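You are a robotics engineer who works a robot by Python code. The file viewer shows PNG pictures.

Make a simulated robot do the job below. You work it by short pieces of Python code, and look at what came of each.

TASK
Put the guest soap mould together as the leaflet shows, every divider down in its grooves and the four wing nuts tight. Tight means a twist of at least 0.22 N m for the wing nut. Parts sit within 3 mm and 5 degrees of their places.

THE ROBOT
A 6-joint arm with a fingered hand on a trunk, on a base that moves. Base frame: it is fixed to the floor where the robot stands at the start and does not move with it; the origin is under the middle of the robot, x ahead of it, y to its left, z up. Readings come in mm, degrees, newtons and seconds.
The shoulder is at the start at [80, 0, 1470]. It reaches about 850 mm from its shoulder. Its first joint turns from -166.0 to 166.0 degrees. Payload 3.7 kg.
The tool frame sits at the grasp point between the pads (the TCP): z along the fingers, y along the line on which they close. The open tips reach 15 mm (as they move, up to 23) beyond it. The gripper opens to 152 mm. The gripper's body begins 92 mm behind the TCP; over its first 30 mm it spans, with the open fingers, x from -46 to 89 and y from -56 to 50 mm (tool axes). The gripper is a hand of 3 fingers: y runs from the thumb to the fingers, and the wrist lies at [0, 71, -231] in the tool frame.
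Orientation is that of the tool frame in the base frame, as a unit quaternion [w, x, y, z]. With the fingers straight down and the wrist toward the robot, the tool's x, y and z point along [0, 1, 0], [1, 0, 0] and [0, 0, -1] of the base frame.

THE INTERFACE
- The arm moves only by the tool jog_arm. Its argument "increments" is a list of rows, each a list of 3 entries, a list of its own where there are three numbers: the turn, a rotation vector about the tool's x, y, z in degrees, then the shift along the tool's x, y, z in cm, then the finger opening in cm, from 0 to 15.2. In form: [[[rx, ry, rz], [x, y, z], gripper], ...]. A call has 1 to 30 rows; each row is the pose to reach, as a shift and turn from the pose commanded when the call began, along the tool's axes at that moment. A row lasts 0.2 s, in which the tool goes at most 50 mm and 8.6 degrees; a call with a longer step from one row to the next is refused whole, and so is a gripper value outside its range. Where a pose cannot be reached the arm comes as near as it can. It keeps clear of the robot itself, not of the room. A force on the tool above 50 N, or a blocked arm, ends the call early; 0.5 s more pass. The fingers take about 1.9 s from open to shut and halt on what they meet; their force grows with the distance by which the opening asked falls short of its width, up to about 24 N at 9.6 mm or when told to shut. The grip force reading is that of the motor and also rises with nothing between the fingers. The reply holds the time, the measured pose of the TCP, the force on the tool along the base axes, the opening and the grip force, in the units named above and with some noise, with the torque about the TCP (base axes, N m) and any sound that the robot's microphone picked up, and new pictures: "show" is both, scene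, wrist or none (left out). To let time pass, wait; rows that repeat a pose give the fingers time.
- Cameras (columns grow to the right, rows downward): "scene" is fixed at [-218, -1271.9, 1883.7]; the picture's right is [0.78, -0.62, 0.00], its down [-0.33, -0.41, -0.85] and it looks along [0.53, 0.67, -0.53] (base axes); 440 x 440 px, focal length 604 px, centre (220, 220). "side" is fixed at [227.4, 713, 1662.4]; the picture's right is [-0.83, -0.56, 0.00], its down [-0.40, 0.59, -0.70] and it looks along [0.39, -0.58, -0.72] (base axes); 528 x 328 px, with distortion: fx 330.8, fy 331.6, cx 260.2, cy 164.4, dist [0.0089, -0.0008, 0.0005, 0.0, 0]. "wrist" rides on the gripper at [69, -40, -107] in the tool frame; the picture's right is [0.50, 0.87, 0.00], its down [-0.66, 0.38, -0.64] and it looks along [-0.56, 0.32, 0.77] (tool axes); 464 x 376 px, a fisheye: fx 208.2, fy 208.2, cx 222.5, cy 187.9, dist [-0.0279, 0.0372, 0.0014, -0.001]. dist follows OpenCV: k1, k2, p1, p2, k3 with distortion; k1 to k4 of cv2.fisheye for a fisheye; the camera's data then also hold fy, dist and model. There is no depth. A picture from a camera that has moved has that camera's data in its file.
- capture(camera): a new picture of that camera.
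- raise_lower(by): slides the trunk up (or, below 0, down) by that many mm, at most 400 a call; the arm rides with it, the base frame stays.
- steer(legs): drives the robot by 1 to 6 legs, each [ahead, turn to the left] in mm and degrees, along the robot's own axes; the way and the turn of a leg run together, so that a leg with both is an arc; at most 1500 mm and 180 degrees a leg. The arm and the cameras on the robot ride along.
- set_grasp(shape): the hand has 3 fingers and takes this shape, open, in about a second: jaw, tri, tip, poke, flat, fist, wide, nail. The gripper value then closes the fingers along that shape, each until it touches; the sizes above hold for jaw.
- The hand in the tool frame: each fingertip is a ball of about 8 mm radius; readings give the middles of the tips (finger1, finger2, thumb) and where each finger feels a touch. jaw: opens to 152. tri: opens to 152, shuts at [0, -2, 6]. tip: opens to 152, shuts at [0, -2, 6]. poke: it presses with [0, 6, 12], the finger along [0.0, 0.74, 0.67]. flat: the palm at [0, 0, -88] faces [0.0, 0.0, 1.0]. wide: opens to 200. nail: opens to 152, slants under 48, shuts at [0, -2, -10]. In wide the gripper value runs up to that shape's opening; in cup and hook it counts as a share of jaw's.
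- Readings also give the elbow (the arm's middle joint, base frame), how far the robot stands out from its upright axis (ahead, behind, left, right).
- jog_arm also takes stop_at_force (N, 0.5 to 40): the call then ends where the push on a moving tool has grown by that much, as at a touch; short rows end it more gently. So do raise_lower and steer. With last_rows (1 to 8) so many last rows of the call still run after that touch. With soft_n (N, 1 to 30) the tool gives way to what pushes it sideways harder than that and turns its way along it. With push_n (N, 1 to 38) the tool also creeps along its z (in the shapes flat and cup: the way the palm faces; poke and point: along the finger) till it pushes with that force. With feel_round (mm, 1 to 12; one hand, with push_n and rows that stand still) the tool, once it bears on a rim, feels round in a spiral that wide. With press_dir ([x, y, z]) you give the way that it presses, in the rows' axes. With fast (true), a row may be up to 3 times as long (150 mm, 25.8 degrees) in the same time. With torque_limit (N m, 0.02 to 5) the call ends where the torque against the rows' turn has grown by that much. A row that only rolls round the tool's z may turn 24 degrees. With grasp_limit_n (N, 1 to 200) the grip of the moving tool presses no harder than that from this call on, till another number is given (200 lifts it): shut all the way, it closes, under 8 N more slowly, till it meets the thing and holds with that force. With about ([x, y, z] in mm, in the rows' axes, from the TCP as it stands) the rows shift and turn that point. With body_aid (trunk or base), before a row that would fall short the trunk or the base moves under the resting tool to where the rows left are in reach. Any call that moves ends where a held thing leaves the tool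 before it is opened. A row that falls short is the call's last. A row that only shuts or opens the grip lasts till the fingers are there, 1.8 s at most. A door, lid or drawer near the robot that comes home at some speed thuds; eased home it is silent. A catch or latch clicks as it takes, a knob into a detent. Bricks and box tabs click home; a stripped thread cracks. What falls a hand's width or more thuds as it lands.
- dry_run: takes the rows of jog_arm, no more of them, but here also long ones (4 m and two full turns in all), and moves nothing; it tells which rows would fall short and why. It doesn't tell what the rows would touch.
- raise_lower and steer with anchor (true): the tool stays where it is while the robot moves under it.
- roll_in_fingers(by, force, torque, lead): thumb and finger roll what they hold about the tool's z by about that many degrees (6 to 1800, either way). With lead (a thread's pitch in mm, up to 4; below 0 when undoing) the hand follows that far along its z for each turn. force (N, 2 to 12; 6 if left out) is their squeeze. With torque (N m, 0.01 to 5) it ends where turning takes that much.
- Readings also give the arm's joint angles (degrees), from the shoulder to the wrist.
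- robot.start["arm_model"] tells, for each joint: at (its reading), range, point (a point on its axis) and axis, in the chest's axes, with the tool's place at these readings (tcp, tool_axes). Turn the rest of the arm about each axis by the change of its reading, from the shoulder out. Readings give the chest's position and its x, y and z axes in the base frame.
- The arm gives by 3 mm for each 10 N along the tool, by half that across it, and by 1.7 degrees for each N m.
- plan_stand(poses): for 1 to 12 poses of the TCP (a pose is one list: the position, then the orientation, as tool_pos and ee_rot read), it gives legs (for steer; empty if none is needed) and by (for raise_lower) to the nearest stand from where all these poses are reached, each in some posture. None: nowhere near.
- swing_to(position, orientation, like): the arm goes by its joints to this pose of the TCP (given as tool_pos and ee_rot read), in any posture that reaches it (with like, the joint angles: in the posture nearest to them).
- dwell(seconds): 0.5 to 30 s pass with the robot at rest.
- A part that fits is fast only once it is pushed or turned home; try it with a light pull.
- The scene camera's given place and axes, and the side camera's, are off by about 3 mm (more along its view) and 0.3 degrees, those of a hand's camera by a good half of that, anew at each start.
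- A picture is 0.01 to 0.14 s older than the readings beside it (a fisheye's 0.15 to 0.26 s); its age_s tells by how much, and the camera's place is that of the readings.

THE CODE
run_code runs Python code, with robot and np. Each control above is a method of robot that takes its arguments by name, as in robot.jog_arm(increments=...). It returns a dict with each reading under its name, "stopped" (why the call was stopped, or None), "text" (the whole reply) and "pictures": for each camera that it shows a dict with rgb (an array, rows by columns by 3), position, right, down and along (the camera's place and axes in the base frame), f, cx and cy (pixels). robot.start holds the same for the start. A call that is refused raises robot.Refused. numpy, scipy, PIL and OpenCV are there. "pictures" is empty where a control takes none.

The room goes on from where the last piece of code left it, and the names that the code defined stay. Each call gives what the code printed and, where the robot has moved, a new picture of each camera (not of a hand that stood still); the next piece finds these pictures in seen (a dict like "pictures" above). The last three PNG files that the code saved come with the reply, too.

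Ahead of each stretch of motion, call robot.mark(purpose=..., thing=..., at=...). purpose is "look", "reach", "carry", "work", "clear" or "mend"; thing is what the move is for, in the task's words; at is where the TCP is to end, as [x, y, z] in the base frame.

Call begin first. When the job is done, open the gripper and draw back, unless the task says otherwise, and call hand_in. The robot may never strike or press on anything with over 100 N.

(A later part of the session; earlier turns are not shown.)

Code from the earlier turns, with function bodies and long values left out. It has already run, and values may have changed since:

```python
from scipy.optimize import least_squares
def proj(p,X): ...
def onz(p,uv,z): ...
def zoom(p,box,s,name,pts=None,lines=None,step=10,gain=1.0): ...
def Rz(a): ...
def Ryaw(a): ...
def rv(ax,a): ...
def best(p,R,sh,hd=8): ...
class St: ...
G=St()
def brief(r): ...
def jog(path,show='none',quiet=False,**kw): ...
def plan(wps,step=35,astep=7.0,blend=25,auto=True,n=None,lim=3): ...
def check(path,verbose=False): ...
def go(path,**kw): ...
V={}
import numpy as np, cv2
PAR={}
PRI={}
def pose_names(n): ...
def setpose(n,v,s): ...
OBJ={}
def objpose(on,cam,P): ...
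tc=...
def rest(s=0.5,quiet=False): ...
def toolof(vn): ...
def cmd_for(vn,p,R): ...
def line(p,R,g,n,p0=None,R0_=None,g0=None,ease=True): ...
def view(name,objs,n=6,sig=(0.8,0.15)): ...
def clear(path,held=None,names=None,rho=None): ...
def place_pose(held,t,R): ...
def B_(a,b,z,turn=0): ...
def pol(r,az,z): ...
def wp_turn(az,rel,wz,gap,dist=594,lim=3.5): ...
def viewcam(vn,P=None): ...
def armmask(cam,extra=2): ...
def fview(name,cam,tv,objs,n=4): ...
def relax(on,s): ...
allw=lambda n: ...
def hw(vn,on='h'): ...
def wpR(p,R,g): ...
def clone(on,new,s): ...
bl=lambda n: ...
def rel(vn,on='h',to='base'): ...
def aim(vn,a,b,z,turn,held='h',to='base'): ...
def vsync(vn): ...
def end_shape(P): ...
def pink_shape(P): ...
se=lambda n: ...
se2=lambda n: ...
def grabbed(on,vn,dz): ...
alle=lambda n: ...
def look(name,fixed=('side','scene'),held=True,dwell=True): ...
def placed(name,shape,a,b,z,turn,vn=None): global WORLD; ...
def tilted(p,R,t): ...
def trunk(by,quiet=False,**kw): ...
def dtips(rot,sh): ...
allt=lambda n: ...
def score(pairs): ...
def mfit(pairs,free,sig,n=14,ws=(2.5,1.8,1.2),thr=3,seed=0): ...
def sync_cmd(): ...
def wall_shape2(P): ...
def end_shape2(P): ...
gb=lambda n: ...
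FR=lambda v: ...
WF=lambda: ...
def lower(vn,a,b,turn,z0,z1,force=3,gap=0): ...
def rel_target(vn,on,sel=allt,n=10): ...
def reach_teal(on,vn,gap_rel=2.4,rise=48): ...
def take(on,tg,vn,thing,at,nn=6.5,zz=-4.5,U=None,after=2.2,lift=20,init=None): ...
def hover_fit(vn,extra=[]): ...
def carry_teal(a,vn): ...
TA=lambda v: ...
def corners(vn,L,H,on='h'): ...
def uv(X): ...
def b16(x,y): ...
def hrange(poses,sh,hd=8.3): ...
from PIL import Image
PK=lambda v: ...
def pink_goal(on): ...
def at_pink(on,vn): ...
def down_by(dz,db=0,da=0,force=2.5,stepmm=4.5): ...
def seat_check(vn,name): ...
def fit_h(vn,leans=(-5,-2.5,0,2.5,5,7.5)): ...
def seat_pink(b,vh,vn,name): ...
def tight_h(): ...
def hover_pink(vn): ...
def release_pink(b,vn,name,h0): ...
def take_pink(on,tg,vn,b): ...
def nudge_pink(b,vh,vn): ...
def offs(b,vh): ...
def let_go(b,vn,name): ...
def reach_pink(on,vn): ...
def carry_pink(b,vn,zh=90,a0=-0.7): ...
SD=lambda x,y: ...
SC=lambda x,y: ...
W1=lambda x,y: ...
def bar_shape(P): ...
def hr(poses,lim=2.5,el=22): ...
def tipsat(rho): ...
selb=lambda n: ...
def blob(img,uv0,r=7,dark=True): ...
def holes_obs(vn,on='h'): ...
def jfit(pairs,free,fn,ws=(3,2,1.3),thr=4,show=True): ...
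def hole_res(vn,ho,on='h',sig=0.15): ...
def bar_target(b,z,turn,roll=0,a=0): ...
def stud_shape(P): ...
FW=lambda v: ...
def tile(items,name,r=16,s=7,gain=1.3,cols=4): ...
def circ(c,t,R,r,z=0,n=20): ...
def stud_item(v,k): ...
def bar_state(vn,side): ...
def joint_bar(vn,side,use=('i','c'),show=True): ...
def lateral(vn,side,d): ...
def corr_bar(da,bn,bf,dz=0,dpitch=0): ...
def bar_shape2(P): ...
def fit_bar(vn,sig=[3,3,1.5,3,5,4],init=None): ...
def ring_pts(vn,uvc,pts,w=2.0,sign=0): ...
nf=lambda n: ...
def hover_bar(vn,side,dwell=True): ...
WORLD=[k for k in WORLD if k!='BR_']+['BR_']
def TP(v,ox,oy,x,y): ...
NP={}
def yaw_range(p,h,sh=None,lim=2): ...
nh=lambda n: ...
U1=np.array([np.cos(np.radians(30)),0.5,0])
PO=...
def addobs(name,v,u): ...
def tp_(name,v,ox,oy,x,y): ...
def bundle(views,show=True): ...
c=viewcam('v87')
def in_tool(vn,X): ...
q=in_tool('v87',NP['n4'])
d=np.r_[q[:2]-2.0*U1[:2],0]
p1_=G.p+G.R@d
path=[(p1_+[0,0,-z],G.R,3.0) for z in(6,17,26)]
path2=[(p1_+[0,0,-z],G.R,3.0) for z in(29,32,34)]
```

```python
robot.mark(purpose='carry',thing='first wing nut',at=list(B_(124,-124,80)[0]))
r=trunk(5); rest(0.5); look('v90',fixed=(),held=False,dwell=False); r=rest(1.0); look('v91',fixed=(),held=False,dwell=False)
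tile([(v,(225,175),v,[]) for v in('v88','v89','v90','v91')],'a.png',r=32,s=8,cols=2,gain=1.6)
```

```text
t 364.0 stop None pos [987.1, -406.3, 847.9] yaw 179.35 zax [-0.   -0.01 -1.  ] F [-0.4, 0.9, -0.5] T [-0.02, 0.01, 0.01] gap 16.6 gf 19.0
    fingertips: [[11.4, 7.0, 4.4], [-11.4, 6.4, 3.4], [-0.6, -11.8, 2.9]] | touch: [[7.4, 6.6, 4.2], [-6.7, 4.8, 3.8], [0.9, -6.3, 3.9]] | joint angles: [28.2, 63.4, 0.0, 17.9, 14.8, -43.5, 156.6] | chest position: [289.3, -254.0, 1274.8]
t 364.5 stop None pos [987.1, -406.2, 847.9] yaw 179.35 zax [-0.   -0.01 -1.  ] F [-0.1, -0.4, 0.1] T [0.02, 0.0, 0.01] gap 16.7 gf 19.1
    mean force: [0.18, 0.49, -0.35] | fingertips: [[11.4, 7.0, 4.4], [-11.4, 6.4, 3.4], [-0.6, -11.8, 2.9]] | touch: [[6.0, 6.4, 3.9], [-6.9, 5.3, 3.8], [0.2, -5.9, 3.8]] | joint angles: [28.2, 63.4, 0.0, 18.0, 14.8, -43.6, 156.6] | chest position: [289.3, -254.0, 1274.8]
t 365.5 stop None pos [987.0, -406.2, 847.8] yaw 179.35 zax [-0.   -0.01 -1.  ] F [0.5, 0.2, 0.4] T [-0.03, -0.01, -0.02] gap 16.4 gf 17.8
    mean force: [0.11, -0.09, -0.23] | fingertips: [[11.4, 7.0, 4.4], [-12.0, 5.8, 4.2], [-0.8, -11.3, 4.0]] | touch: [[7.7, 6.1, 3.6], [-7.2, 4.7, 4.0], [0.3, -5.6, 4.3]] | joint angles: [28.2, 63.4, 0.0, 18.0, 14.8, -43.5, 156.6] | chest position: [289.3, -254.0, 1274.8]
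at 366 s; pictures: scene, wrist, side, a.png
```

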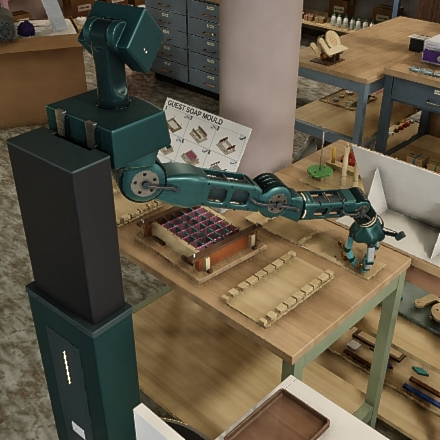

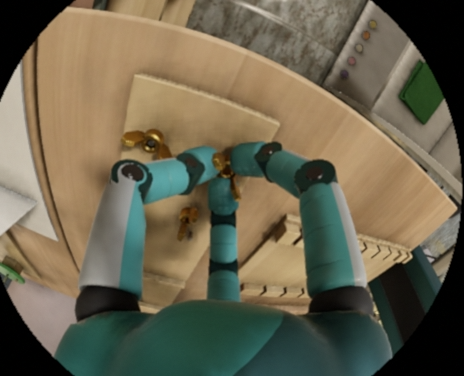

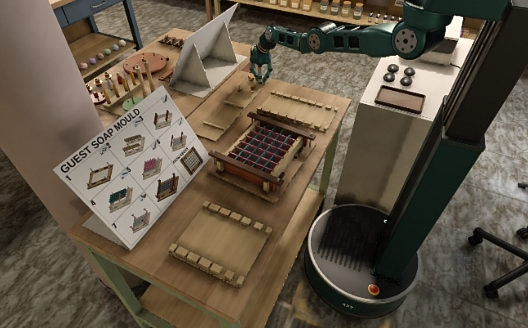

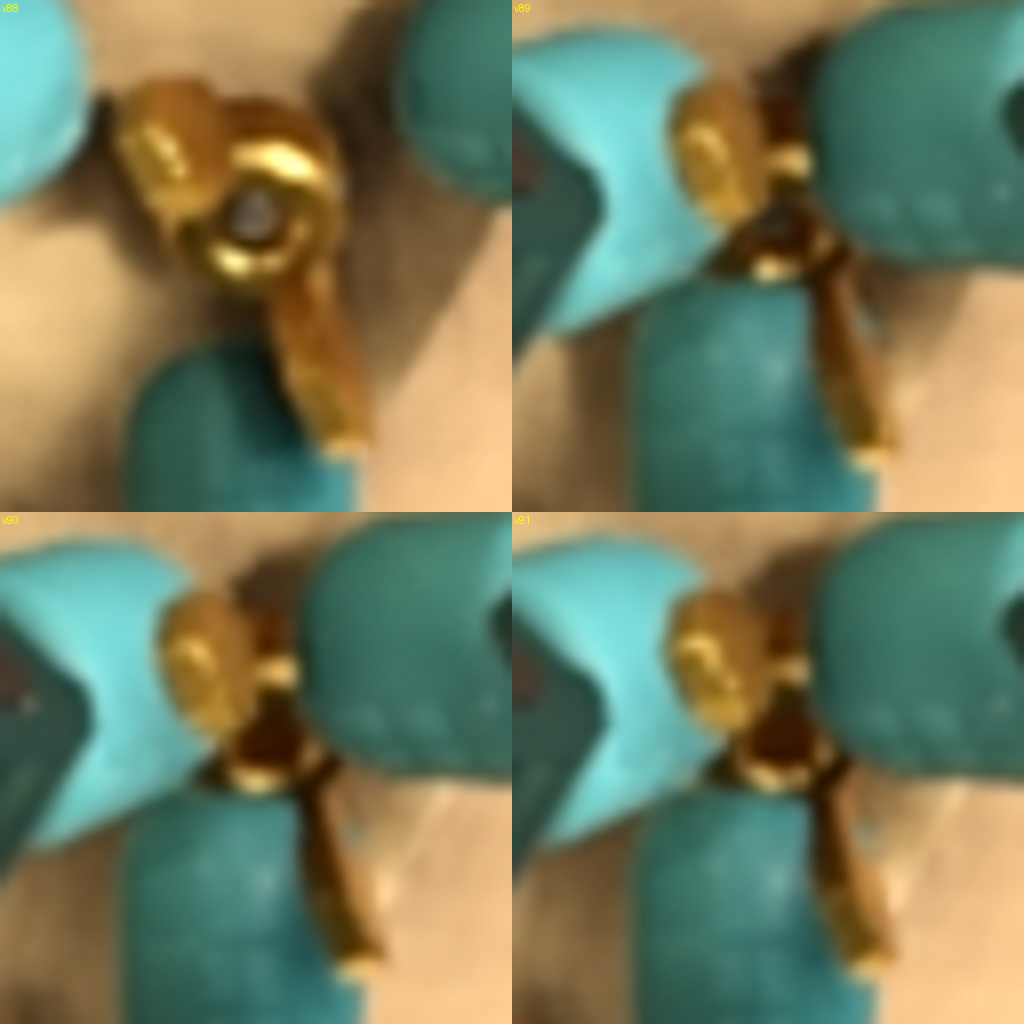

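```python
import inspect
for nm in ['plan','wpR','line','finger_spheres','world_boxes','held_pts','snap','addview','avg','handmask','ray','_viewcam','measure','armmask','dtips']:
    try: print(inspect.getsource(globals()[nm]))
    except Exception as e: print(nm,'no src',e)
print(OBJ['SFR'])
zoom(V['v91'],(160,110,300,250),6,'/tmp/a.png',gain=1.3)
zoom(V['v88'],(160,110,300,250),6,'/tmp/b.png',gain=1.3)
Image.fromarray(seen['side']['rgb']).resize((1056,656),Image.BICUBIC).save('/tmp/c.png')
```

```text
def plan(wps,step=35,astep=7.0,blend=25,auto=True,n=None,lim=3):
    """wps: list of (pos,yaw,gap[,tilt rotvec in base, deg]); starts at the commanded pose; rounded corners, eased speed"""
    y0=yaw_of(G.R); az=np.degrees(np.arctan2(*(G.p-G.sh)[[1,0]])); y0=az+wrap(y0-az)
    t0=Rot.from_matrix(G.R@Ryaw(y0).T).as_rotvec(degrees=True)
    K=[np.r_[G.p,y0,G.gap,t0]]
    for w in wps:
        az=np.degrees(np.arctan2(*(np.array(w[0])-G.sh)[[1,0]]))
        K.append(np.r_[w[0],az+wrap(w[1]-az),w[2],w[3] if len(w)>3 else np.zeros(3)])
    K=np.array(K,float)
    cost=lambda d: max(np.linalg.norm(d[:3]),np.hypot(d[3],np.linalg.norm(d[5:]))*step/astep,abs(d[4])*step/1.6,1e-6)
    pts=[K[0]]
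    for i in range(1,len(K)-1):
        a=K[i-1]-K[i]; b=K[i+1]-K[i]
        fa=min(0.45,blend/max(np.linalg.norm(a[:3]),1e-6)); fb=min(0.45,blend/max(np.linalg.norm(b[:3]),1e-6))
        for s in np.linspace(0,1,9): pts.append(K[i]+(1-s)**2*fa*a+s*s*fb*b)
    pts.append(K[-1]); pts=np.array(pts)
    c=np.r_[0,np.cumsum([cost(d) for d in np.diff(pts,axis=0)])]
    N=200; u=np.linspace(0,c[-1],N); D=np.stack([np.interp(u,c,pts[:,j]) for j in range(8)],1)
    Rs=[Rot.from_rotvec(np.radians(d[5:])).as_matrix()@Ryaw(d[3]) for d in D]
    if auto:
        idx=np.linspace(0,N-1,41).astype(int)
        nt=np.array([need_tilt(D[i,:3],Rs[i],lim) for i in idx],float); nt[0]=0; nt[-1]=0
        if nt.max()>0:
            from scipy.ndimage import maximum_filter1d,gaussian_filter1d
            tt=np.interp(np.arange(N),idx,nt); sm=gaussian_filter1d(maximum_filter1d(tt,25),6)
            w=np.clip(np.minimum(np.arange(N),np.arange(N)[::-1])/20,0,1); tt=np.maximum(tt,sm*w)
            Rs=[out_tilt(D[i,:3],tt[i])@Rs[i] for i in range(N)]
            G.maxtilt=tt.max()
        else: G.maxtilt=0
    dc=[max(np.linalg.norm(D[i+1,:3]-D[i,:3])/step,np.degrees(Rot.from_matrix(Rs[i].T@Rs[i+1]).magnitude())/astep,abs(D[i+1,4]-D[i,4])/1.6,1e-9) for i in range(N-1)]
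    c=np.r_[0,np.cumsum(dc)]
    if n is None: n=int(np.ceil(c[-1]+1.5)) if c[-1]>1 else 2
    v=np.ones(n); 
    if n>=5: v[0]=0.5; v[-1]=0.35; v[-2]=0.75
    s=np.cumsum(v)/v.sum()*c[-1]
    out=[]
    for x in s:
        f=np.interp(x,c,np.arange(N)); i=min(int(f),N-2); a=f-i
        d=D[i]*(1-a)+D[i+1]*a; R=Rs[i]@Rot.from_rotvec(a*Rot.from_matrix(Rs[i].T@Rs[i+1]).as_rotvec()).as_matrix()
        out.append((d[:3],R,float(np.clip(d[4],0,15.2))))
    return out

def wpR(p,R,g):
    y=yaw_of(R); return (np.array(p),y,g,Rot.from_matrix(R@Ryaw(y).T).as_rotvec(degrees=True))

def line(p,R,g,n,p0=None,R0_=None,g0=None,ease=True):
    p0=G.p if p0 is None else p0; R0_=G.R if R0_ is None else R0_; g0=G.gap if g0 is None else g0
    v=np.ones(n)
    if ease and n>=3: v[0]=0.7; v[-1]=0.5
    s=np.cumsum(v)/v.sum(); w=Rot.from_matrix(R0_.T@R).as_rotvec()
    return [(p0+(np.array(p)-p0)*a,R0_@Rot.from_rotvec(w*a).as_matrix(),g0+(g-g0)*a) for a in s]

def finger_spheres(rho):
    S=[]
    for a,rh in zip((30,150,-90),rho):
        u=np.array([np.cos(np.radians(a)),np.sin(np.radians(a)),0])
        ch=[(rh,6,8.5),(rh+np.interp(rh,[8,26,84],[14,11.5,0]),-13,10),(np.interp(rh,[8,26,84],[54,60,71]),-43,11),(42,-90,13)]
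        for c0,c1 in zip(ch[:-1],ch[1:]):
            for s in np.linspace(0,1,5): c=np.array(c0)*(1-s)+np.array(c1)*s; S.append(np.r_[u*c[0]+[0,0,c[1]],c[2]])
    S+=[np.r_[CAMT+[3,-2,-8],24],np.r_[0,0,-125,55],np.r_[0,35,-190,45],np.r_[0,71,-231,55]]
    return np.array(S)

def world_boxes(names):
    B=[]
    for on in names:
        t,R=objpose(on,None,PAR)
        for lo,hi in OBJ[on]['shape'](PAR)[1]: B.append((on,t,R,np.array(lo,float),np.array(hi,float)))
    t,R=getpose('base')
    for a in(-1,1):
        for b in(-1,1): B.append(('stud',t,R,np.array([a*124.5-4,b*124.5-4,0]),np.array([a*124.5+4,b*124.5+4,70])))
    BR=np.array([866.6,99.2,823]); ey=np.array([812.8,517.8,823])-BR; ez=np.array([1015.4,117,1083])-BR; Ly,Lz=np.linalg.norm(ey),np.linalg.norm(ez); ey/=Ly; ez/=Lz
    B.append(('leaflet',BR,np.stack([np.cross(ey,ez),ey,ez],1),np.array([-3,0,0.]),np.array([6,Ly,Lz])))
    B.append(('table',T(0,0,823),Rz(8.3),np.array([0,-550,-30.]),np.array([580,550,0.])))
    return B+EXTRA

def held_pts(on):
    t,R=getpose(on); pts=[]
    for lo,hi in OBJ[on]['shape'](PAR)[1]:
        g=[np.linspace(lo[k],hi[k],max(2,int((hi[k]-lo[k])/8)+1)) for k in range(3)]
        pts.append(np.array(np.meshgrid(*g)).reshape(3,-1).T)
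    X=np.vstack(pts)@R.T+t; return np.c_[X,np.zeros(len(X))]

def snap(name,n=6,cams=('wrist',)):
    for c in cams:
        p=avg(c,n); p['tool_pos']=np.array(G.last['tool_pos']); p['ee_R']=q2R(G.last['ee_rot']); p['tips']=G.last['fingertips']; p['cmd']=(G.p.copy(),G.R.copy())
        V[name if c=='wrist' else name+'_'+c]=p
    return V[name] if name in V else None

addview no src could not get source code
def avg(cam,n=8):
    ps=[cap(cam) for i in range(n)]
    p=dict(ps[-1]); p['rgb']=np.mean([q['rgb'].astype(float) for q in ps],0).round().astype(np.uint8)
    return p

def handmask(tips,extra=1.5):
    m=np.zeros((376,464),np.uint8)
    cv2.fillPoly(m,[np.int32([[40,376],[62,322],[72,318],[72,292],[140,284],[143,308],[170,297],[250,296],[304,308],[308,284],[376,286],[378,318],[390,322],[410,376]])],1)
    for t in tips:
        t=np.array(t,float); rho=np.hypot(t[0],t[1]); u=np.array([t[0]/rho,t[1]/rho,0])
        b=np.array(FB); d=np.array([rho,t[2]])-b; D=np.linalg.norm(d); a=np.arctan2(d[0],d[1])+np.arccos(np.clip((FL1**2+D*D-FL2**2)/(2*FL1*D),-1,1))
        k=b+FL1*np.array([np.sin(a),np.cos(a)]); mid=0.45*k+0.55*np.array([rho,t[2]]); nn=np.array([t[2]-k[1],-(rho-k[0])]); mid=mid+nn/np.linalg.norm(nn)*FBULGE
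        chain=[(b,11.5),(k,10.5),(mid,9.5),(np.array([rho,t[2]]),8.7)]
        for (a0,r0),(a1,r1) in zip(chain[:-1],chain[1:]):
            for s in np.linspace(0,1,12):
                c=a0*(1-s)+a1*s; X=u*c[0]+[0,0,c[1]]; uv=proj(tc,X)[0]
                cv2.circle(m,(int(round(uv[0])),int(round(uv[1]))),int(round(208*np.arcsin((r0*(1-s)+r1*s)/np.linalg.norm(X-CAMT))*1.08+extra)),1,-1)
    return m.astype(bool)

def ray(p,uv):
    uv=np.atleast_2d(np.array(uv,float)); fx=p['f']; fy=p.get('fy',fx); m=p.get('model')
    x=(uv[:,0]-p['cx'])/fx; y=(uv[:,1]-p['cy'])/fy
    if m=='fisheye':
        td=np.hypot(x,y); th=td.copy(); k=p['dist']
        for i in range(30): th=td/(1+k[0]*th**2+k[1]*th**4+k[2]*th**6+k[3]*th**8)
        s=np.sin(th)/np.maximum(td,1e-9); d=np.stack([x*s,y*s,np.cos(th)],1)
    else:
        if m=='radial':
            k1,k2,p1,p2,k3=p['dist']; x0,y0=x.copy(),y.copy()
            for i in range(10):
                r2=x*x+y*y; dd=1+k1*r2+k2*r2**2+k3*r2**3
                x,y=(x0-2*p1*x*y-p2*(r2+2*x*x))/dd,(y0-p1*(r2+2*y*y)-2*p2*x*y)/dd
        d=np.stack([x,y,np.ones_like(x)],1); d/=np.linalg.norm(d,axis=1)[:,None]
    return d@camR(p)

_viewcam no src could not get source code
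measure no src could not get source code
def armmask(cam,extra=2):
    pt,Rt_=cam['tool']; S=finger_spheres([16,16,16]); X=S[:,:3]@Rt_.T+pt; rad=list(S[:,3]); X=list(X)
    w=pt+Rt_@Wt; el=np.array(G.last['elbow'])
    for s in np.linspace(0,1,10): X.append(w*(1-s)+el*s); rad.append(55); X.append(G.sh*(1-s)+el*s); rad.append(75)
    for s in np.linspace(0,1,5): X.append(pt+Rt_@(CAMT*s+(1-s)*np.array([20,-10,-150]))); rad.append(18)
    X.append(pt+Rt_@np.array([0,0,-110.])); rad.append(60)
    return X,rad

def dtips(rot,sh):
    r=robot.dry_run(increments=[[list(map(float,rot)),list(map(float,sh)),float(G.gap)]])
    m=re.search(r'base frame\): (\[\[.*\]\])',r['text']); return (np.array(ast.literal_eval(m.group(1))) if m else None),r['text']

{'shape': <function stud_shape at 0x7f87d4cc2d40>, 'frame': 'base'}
at 366 s; pictures: a.png, b.png, c.png
```

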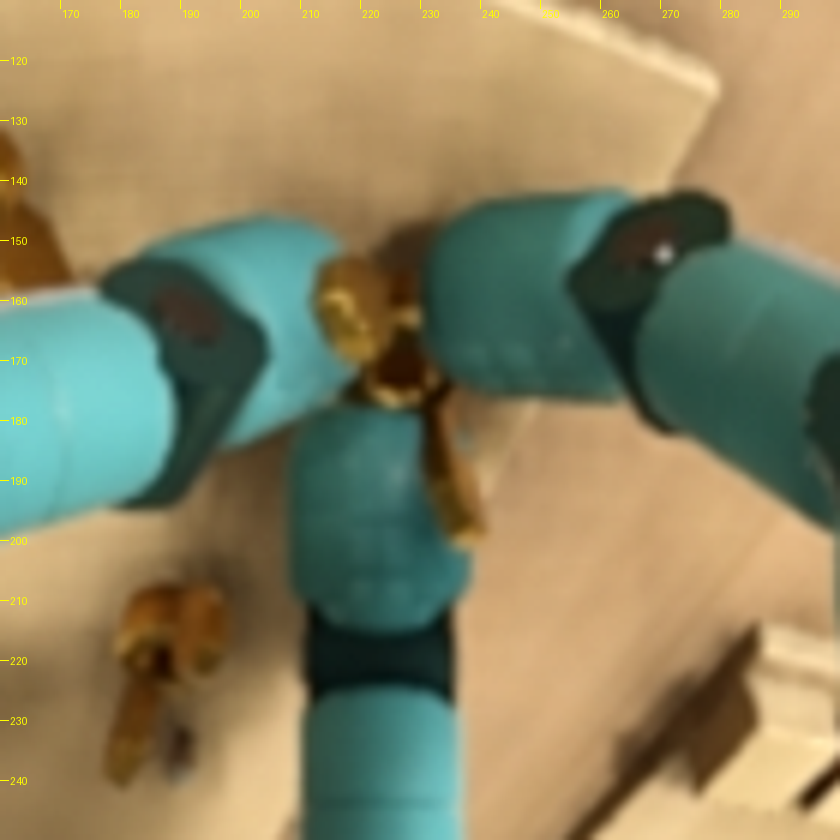

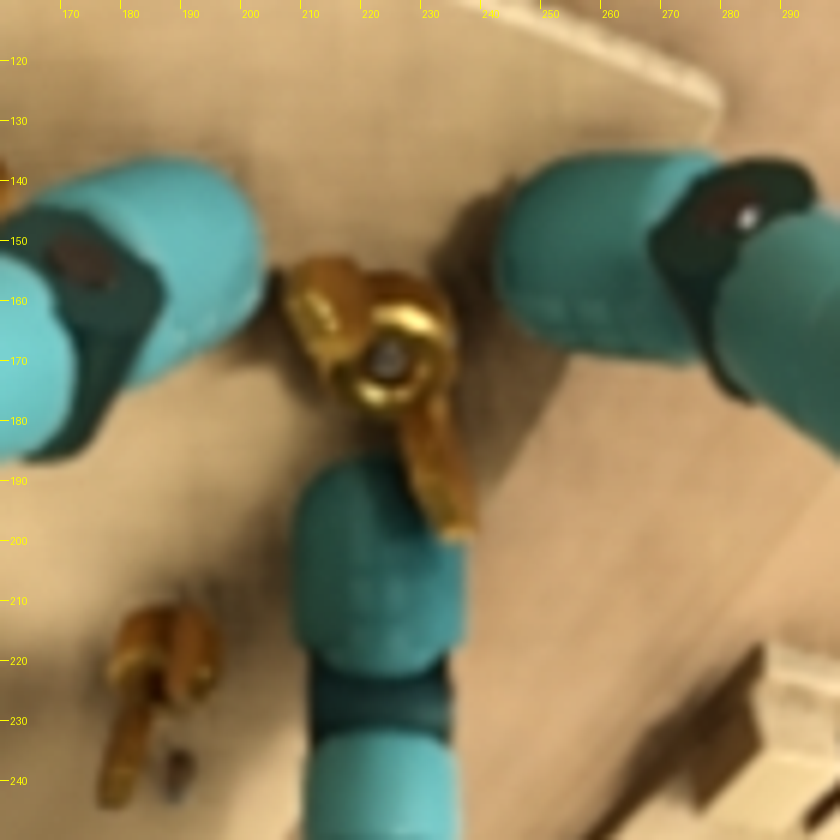

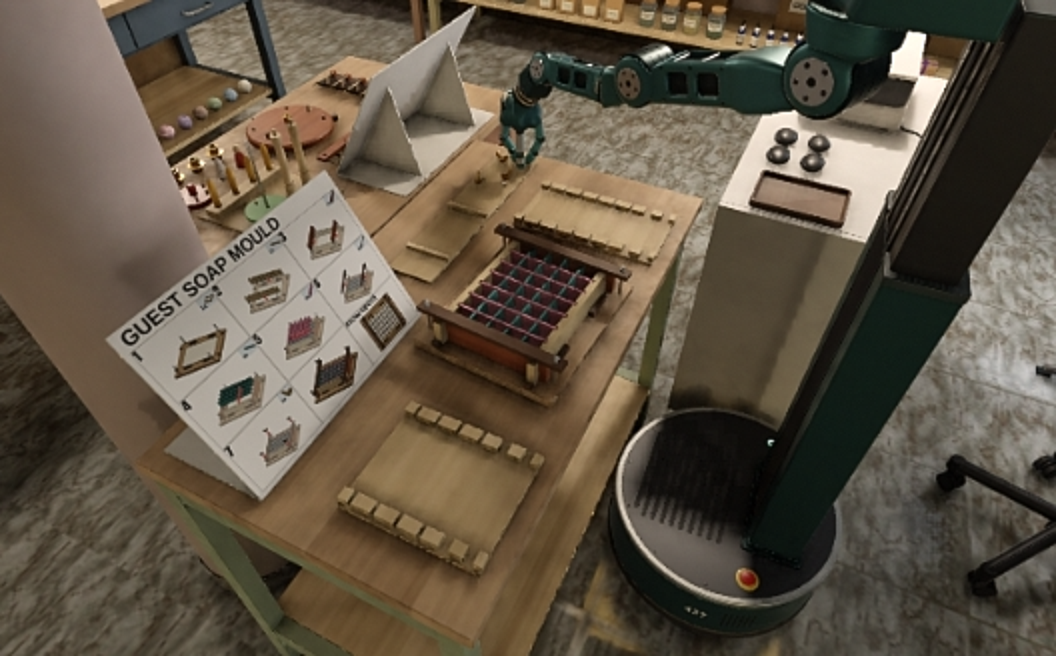

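```python
SFRw=objpose('SFR',None,PAR)[0]; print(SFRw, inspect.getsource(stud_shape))
for h in (1420,1430,1440,1450,1460):
    print(h,yaw_range(np.array([832,-115,922.]),h),yaw_range(np.array([832,-115,908.]),h),yaw_range(np.array([832,-115,940.]),h))
robot.mark(purpose='carry',thing='first wing nut',at=[832,-115,922])
trunk(160)
rest(); print(sync_cmd(),G.p,G.sh)
```

```text
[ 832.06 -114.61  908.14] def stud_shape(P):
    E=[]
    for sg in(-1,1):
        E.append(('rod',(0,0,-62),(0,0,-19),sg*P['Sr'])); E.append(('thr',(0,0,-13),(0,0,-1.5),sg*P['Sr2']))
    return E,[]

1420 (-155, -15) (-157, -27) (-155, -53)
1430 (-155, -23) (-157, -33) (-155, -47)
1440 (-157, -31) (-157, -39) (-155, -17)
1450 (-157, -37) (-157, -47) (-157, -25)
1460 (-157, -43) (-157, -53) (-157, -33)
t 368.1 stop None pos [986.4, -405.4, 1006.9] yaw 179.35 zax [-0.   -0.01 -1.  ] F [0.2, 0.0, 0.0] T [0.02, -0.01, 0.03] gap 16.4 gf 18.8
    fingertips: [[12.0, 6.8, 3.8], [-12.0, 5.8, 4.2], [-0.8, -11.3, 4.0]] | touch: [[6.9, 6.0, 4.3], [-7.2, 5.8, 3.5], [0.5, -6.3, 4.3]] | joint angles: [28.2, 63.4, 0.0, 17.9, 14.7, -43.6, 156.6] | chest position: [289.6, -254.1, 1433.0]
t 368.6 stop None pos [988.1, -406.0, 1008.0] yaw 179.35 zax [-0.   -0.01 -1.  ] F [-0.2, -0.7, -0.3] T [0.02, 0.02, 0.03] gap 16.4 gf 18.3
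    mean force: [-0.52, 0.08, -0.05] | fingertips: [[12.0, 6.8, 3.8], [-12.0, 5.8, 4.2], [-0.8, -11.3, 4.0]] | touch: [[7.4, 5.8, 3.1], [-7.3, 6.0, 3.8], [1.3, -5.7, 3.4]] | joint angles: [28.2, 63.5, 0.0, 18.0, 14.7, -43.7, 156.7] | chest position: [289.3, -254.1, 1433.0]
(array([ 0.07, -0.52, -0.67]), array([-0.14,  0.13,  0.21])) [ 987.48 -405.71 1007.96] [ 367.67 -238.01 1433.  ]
at 369 s; pictures: scene, wrist, side
```

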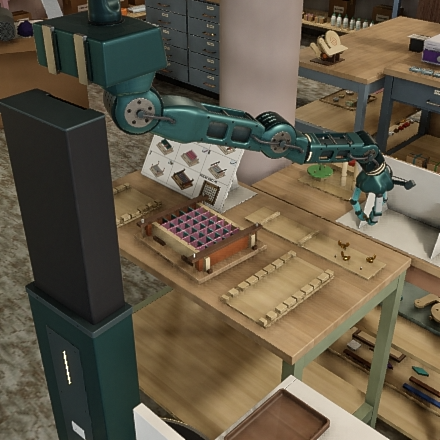

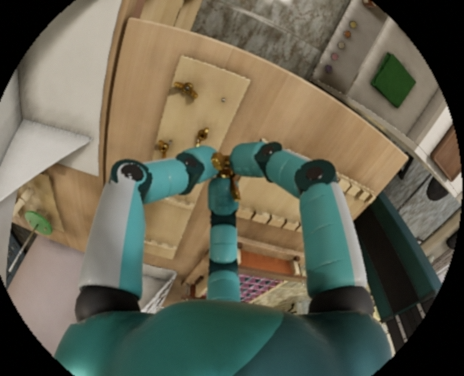

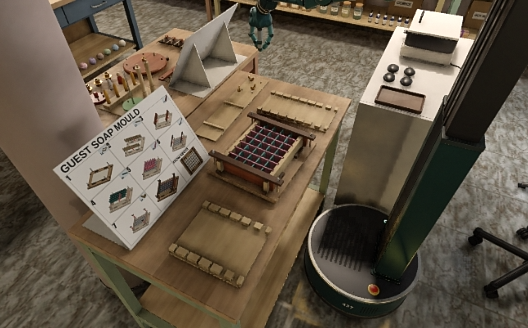

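```python
view('v92',WORLD,n=10)
tile([('v88',(225,174),'v88',[]),('v91',(225,174),'v91',[]),('v92',(225,174),'v92',[])],'/tmp/a.png',r=30,s=7,gain=1.4,cols=3)
NT=np.array([2.2,1.7,14.])
def nutpose(stud,yaw,h,NT=None,tilt=None):
    NT=globals()['NT'] if NT is None else NT
    S=objpose(stud,None,PAR)[0]; R=Ryaw(yaw)
    if tilt is not None: R=R@tilt
    return S+[0,0,h]-R@NT,R
p,R=nutpose('SFR',-40,14); print(p)
path=plan([(p+[0,0,30],-52,0.9),(p,-40,0.9)],blend=40)
check(path,True); clear(path)
```

```text
[ 829.34 -115.2   936.14]
[ 983. -398. 1007.] -177 tilt 0 0.9 [ 28.  59.  29.  16. -50. 154.]
[ 975. -383. 1005.] -170 tilt 0 0.9 [ 28.  54.  38.  19. -56. 149.]
[ 967. -367. 1002.] -164 tilt 0 0.9 [ 27.  51.  43.  23. -61. 143.]
[ 958. -352. 1000.] -157 tilt 0 0.9 [ 27.  49.  48.  26. -66. 138.]
[ 950. -336.  998.] -150 tilt 0 0.9 [ 26.  47.  51.  28. -70. 132.]
[ 941. -321.  996.] -143 tilt 0 0.9 [ 25.  46.  54.  31. -74. 128.]
[ 933. -306.  994.] -136 tilt 0 0.9 [ 24.  44.  56.  33. -77. 123.]
[ 925. -290.  991.] -130 tilt 0 0.9 [ 23.  43.  57.  35. -81. 118.]
[ 916. -275.  989.] -123 tilt 0 0.9 [ 22.  42.  58.  37. -85. 114.]
[ 908. -260.  987.] -116 tilt 0 0.9 [ 21.  42.  59.  38. -88. 110.]
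[ 900. -244.  985.] -109 tilt 0 0.9 [ 20.  41.  60.  39. -92. 106.]
[ 891. -229.  982.] -102 tilt 0 0.9 [ 18.  41.  61.  40. -95. 102.]
[ 883. -213.  980.] -95 tilt 0 0.9 [ 17.  40.  61.  40. -98.  97.]
[ 874. -198.  978.] -89 tilt 0 0.9 [  15.   40.   61.   41. -101.   93.]
[ 866. -183.  976.] -82 tilt 0 0.9 [  13.   40.   61.   41. -104.   89.]
[ 858. -168.  974.] -75 tilt 1 0.9 [  11.   39.   63.   41. -107.   85.]
[ 851. -155.  972.] -70 tilt 5 0.9 [  10.   35.   69.   41. -109.   81.]
[ 845. -145.  970.] -65 tilt 10 0.9 [   9.   31.   75.   41. -109.   77.]
[ 839. -133.  968.] -59 tilt 14 0.9 [   8.   28.   79.   40. -110.   72.]
[ 833. -122.  963.] -53 tilt 15 0.9 [   6.   28.   80.   39. -111.   67.]
[ 829. -115.  954.] -47 tilt 16 0.9 [   5.   28.   78.   36. -112.   61.]
[ 829. -115.  943.] -43 tilt 14 0.9 [   4.   30.   73.   34. -113.   57.]
[ 829. -115.  940.] -42 tilt 7 0.9 [   4.   35.   62.   33. -115.   57.]
[ 829. -115.  937.] -40 tilt 2 0.9 [   3.   41.   51.   32. -114.   56.]
[ 829. -115.  936.] -40 tilt 0 0.9 [   3.   44.   44.   32. -114.   55.]
rows 25 min margin 0.4
169:table/h 167:table/h 164:table/h 162:table/h 160:table/h 158:table/h 156:table/h 153:table/h 151:table/h 149:table/h 139:BR_/h 122:stud/h 105:stud/h 89:stud/h 74:stud/h 61:stud/h 52:stud/h 46:stud/h 41:stud/h 36:stud/h 27:stud/h 18:stud/h 15:stud/h 13:stud/h 11:stud/h
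at 369 s; pictures: a.png
```

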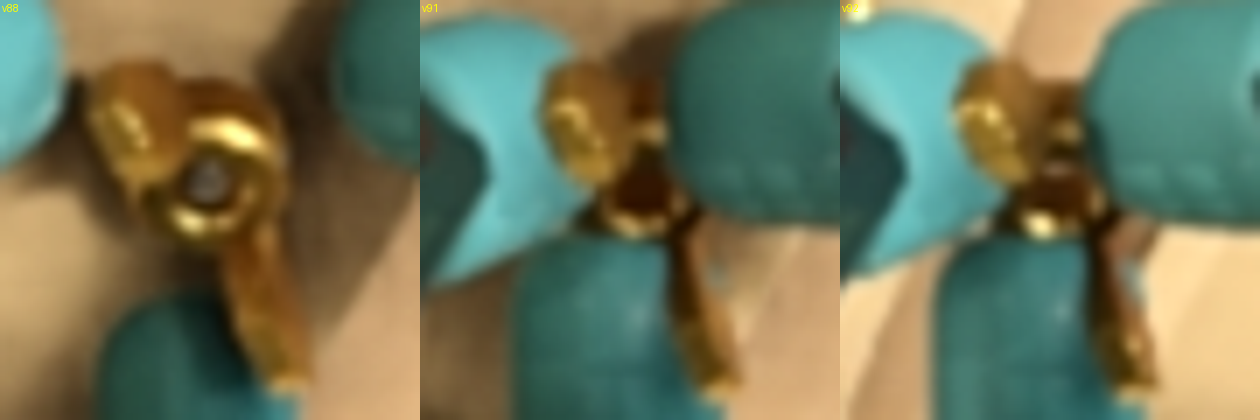

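```python
for z in (922,936,945):
    print(z,[(y,round(best(np.array([830,-115,z]),Ryaw(y),G.sh,G.hd)[0],1)) for y in range(-30,-165,-10)])
print(robot.start['arm_model'])
```

```text
922 [(-30, np.float64(4.6)), (-40, np.float64(5.3)), (-50, np.float64(7.4)), (-60, np.float64(10.5)), (-70, np.float64(14.4)), (-80, np.float64(18.9)), (-90, np.float64(23.7)), (-100, np.float64(28.8)), (-110, np.float64(33.8)), (-120, np.float64(38.6)), (-130, np.float64(33.9)), (-140, np.float64(22.7)), (-150, np.float64(10.8)), (-160, np.float64(-1.6))]
936 [(-30, np.float64(0.1)), (-40, np.float64(1.7)), (-50, np.float64(4.4)), (-60, np.float64(7.9)), (-70, np.float64(12.0)), (-80, np.float64(16.5)), (-90, np.float64(21.4)), (-100, np.float64(26.4)), (-110, np.float64(31.4)), (-120, np.float64(36.1)), (-130, np.float64(32.5)), (-140, np.float64(21.7)), (-150, np.float64(10.2)), (-160, np.float64(-1.8))]
945 [(-30, np.float64(-2.4)), (-40, np.float64(-0.3)), (-50, np.float64(2.6)), (-60, np.float64(6.2)), (-70, np.float64(10.5)), (-80, np.float64(15.1)), (-90, np.float64(20.0)), (-100, np.float64(25.0)), (-110, np.float64(29.9)), (-120, np.float64(34.5)), (-130, np.float64(31.7)), (-140, np.float64(21.0)), (-150, np.float64(9.8)), (-160, np.float64(-2.0))]
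{'at': [-0.02, 7.44, 0.0, 66.33, -0.02, -113.75, -0.03], 'range': [[-164.0, 164.0], [-66.0, 124.0], [0.0, 0.0], [2.0, 147.0], [-164.0, 164.0], [-115.0, 55.0], [-172.0, 172.0]], 'point': [[80.0, 0.0, 98.3], [80.0, 0.0, 0.1], [93.2, 0.0, -101.5], [158.9, 0.0, -333.8], [229.5, 0.1, -390.9], [400.4, 0.1, -440.6], [355.4, 0.1, -494.3]], 'axis': [[0.0, 0.0, -1.0], [0.0003, -1.0, 0.0], [0.0, 0.0, 0.0], [0.0003, -1.0, 0.0], [0.9601, 0.0003, -0.2795], [0.0004, -1.0, 0.0003], [-0.6426, -0.0005, -0.7662]], 'slides': [False, False, False, False, False, False, False], 'tcp': [329.8, 0.0, -671.2], 'tool_axes': [[-0.0008, 1.0, 0.0], [1.0, 0.0008, 0.0003], [0.0003, 0.0, -1.0]]}
at 369 s; pictures: none, as the robot has not moved
```

```python
p,R=nutpose('SFR',-50,14); print(p)
path=plan([((850,-152,952),-74,0.9),(p,-50,0.9)],blend=40,astep=7.5)
m=check(path); clear(path); print(G.maxtilt)
if m>2 and G.maxtilt<3:
    go(path); look('v93',held=False)
    vn='v93'; relax('V'+vn,[2,2,2,.3,.3,.3]); mfit(FW(vn)+[(vn,k,lambda n:n.startswith('top')) for k in WORLD if k[0]=='P'],pose_names('V'+vn),[1.2,1.2,1.2,.15,.15,.15],n=6,thr=5)
    S=objpose('SFR',None,PAR)[0]; c=viewcam(vn); print(in_tool(vn,S),proj(c,S))
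    zoom(V[vn],(180,110,280,210),8,'/tmp/a.png',gain=1.3,lines=[circ(c,S,np.eye(3),3,z) for z in (0,-13)])
    zoom(V[vn],(180,110,280,210),8,'/tmp/b.png',gain=1.3)
```

```text
[ 829.28 -114.72  936.14]
rows 19 min margin 4.2
168:table/h 164:table/h 160:table/h 156:table/h 152:table/h 149:table/h 145:table/h 141:table/h 137:table/h 126:BR_/h 106:BR_/h 86:stud/h 66:stud/h 48:stud/h 33:stud/h 22:stud/h 16:stud/h 13:stud/h 11:stud/h
0
t 372.9 stop None pos [829.2, -115.3, 934.9] yaw -49.87 zax [ 0. -0. -1.] F [-0.8, -0.1, 0.3] T [-0.01, 0.03, -0.01] gap 16.8 gf 19.1
    fingertips: [[12.0, 6.8, 3.8], [-12.0, 5.8, 4.2], [-0.8, -11.3, 4.0]] | touch: [[6.9, 6.4, 4.0], [-6.7, 6.7, 4.3], [0.8, -6.7, 3.4]] | joint angles: [3.6, 40.8, 0.0, 50.1, 35.4, -110.9, 64.6] | joints allow a turn about the tool's z of: [100.0, -40.0] | chest position: [289.4, -254.1, 1433.0]
    cmd-meas [0.08 0.58 1.24] [ 0.11  0.04 -0.13]
scores [5620, 5620, 5619, 5609, 4059, 4031]
n 1272 median |r| 0.36 
[ 2.57  2.57 26.25] [[227.01 153.06]]
at 373 s; pictures: scene, wrist, side, a.png, b.png
```

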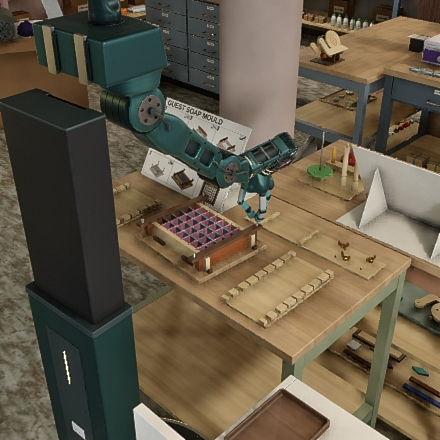

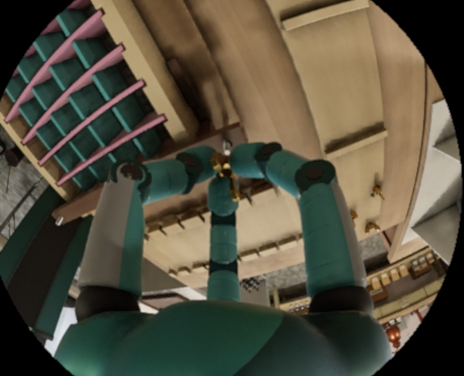

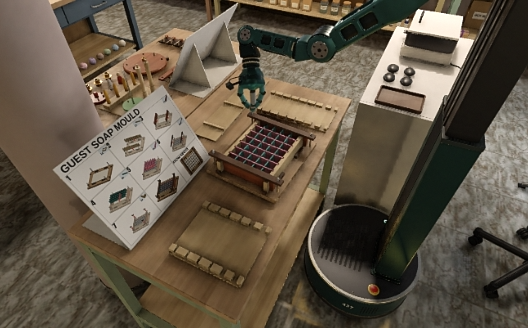

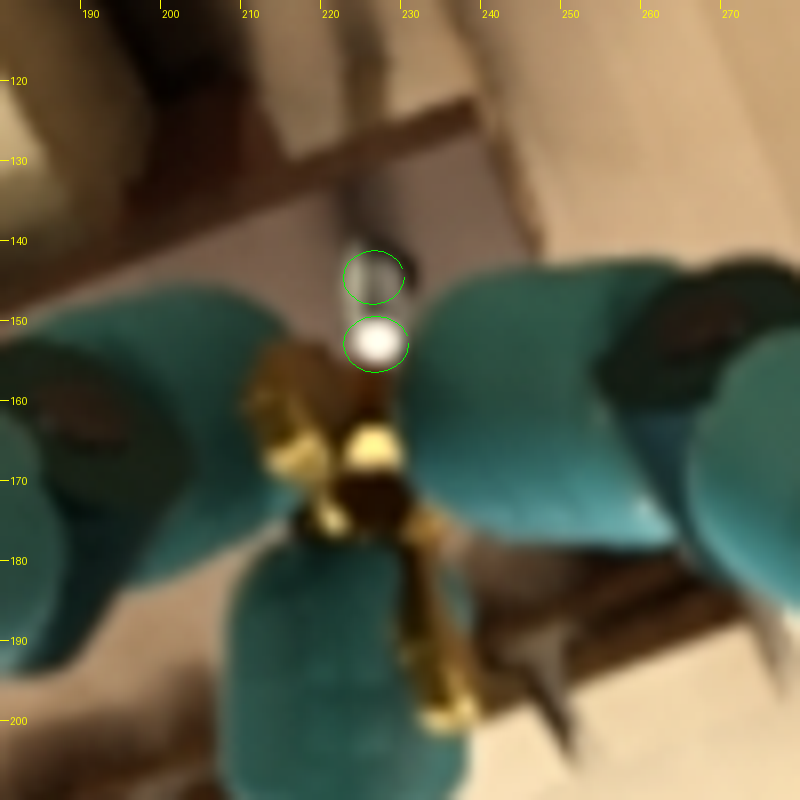

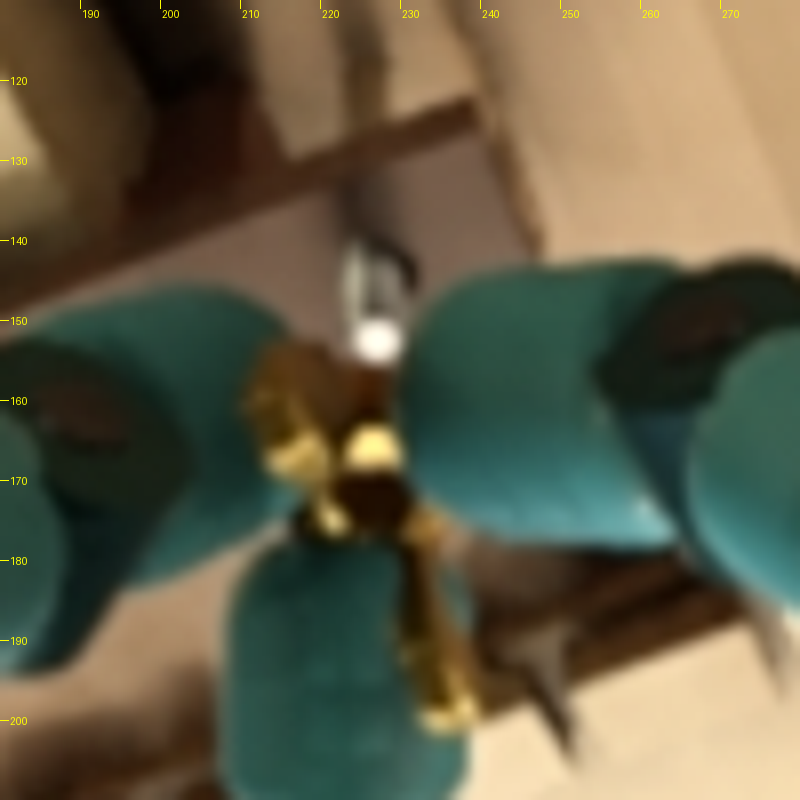

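```python
for uv in [(226.6,172.3),(226.8,171.5),(224.7,170)]:
    print(uv,[onz(tc,uv,z)[0].round(2) for z in (3,4,5)])
def nutlines(c,t,R,rh=7.3,H=10):
    L=[circ(c,t,R,rh,0,40),circ(c,t,R,rh-0.8,H,40),circ(c,t,R,3.0,H,24)]
    for s in(-1,1):
        for y in(-1.8,1.8):
            pts=np.array([[6,y,3],[15,y,9],[17.5,y,15],[17,y,20],[14,y,22],[10,y,19],[6,y,10]],float)*[s,1,1]
            P=np.vstack([np.linspace(a,b,6) for a,b in zip(pts[:-1],pts[1:])])
            L.append(proj(c,t+P@R.T))
    return L
def nutR(az,tilt=0,taz=30):
    Rn=np.diag([1,-1,-1.]); Rn=Rz(az)@Rn
    u=np.array([np.cos(np.radians(taz)),np.sin(np.radians(taz)),0]); ax=np.cross([0,0,-1.],u)
    return rv(ax,tilt)@Rn
items=[('v88',(225,174),'v88',nutlines(tc,np.array([1.7,1.0,14]),nutR(-60))),
       ('v92',(225,174),'v92',nutlines(tc,np.array([2.2,1.7,14]),nutR(-60,3.5))),
       ('v93',(225,174),'v93',nutlines(tc,np.array([2.2,1.7,14]),nutR(-60,3.5)))]
tile(items+[(a,b,c_,[]) for a,b,c_,d in items],'/tmp/a.png',r=30,s=7,gain=1.6,cols=3)
```

```text
(226.6, 172.3) [array([2.07, 2.2 , 3.  ]), array([1.46, 2.58, 4.  ]), array([0.85, 2.96, 5.  ])]
(226.8, 171.5) [array([2.68, 1.99, 3.  ]), array([2.08, 2.36, 4.  ]), array([1.47, 2.74, 5.  ])]
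(224.7, 170) [array([3.03, 0.21, 3.  ]), array([2.42, 0.57, 4.  ]), array([1.82, 0.93, 5.  ])]
at 373 s; pictures: a.png
```

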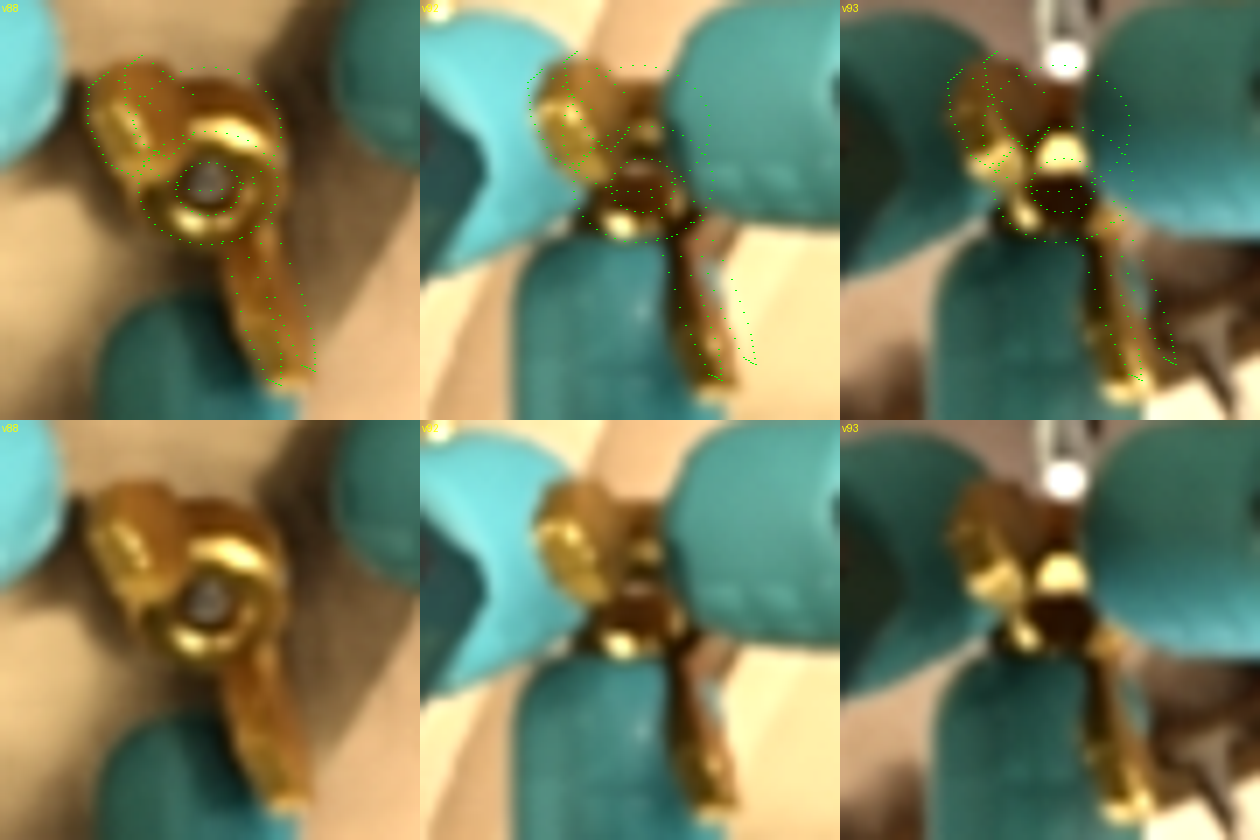

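```python
NT=np.array([1.9,2.2,14.]); ax30=np.cross([0,0,-1.],[np.cos(np.radians(30)),np.sin(np.radians(30)),0]); TIL=rv(ax30,-2)
p1,R1=cmd_for('v93',*nutpose('SFR',-50,4,tilt=TIL)); p2,R2=cmd_for('v93',*nutpose('SFR',-50,-6,tilt=TIL))
print(G.p,p1,p2)
path=line(p1,R1,0.9,3,ease=False)+line(p2,R2,0.9,8,p0=p1,R0_=R1,ease=False)
check(path)
r=jog(path,stop_at_force=3)
look('v94',held=False)
brief(G.last)
vn='v94'; relax('V'+vn,[2,2,2,.3,.3,.3]); mfit(FW(vn)+[(vn,k,lambda n:n.startswith('top')) for k in WORLD if k[0]=='P'],pose_names('V'+vn),[1.2,1.2,1.2,.15,.15,.15],n=6,thr=5)
S=objpose('SFR',None,PAR)[0]; c=viewcam(vn); print(in_tool(vn,S),proj(c,S))
tile([('v93',(225,165),'v93',[]),(vn,(225,165),vn,[]),(vn,(225,165),vn,[circ(c,S,np.eye(3),3,z) for z in (0,-13)])],'/tmp/a.png',r=36,s=6,gain=1.6,cols=3)
```

```text
[ 829.28 -114.72  936.14] [ 829.58 -114.69  927.78] [ 829.58 -114.69  917.78]
rows 11 min margin 4.7
t 376.1 stop None pos [830.6, -114.5, 918.6] yaw -50.38 zax [ 0.03  0.01 -1.  ] F [0.4, 0.2, 0.4] T [-0.03, -0.01, 0.01] gap 17.2 gf 19.6
    fingertips: [[12.0, 6.8, 3.8], [-12.0, 5.8, 4.2], [-0.8, -11.3, 4.0]] | touch: [[6.1, 6.8, 4.0], [-7.2, 6.1, 4.2], [0.5, -5.9, 3.7]] | joint angles: [3.8, 39.7, 0.0, 48.6, 35.0, -107.1, 62.4] | joints allow a turn about the tool's z of: [100.0, -40.0] | chest position: [289.3, -253.9, 1433.0]
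    cmd-meas [-1.02 -0.19 -0.82] [ 0.   -0.37  0.05]
t 376.6 stop None pos [830.6, -114.5, 918.6] yaw -50.38 zax [ 0.03  0.01 -1.  ] F [0.3, -0.2, -0.4] T [0.01, 0.01, -0.01] gap 17.2 gf 19.2
    mean force: [0.19, -0.02, -0.06] | fingertips: [[12.0, 6.8, 3.8], [-12.0, 5.8, 4.2], [-0.8, -11.3, 4.0]] | touch: [[6.8, 6.3, 4.7], [-6.6, 5.9, 3.6], [0.4, -6.0, 4.8]] | joint angles: [3.8, 39.7, 0.0, 48.6, 35.0, -107.1, 62.4] | chest position: [289.3, -253.9, 1433.0]
scores [5416, 5406, 5406, 5406, 5399, 5389]
n 1190 median |r| 0.36 
[1.15 2.18 9.03] [[225.84 167.45]]
at 377 s; pictures: scene, wrist, side, a.png
```

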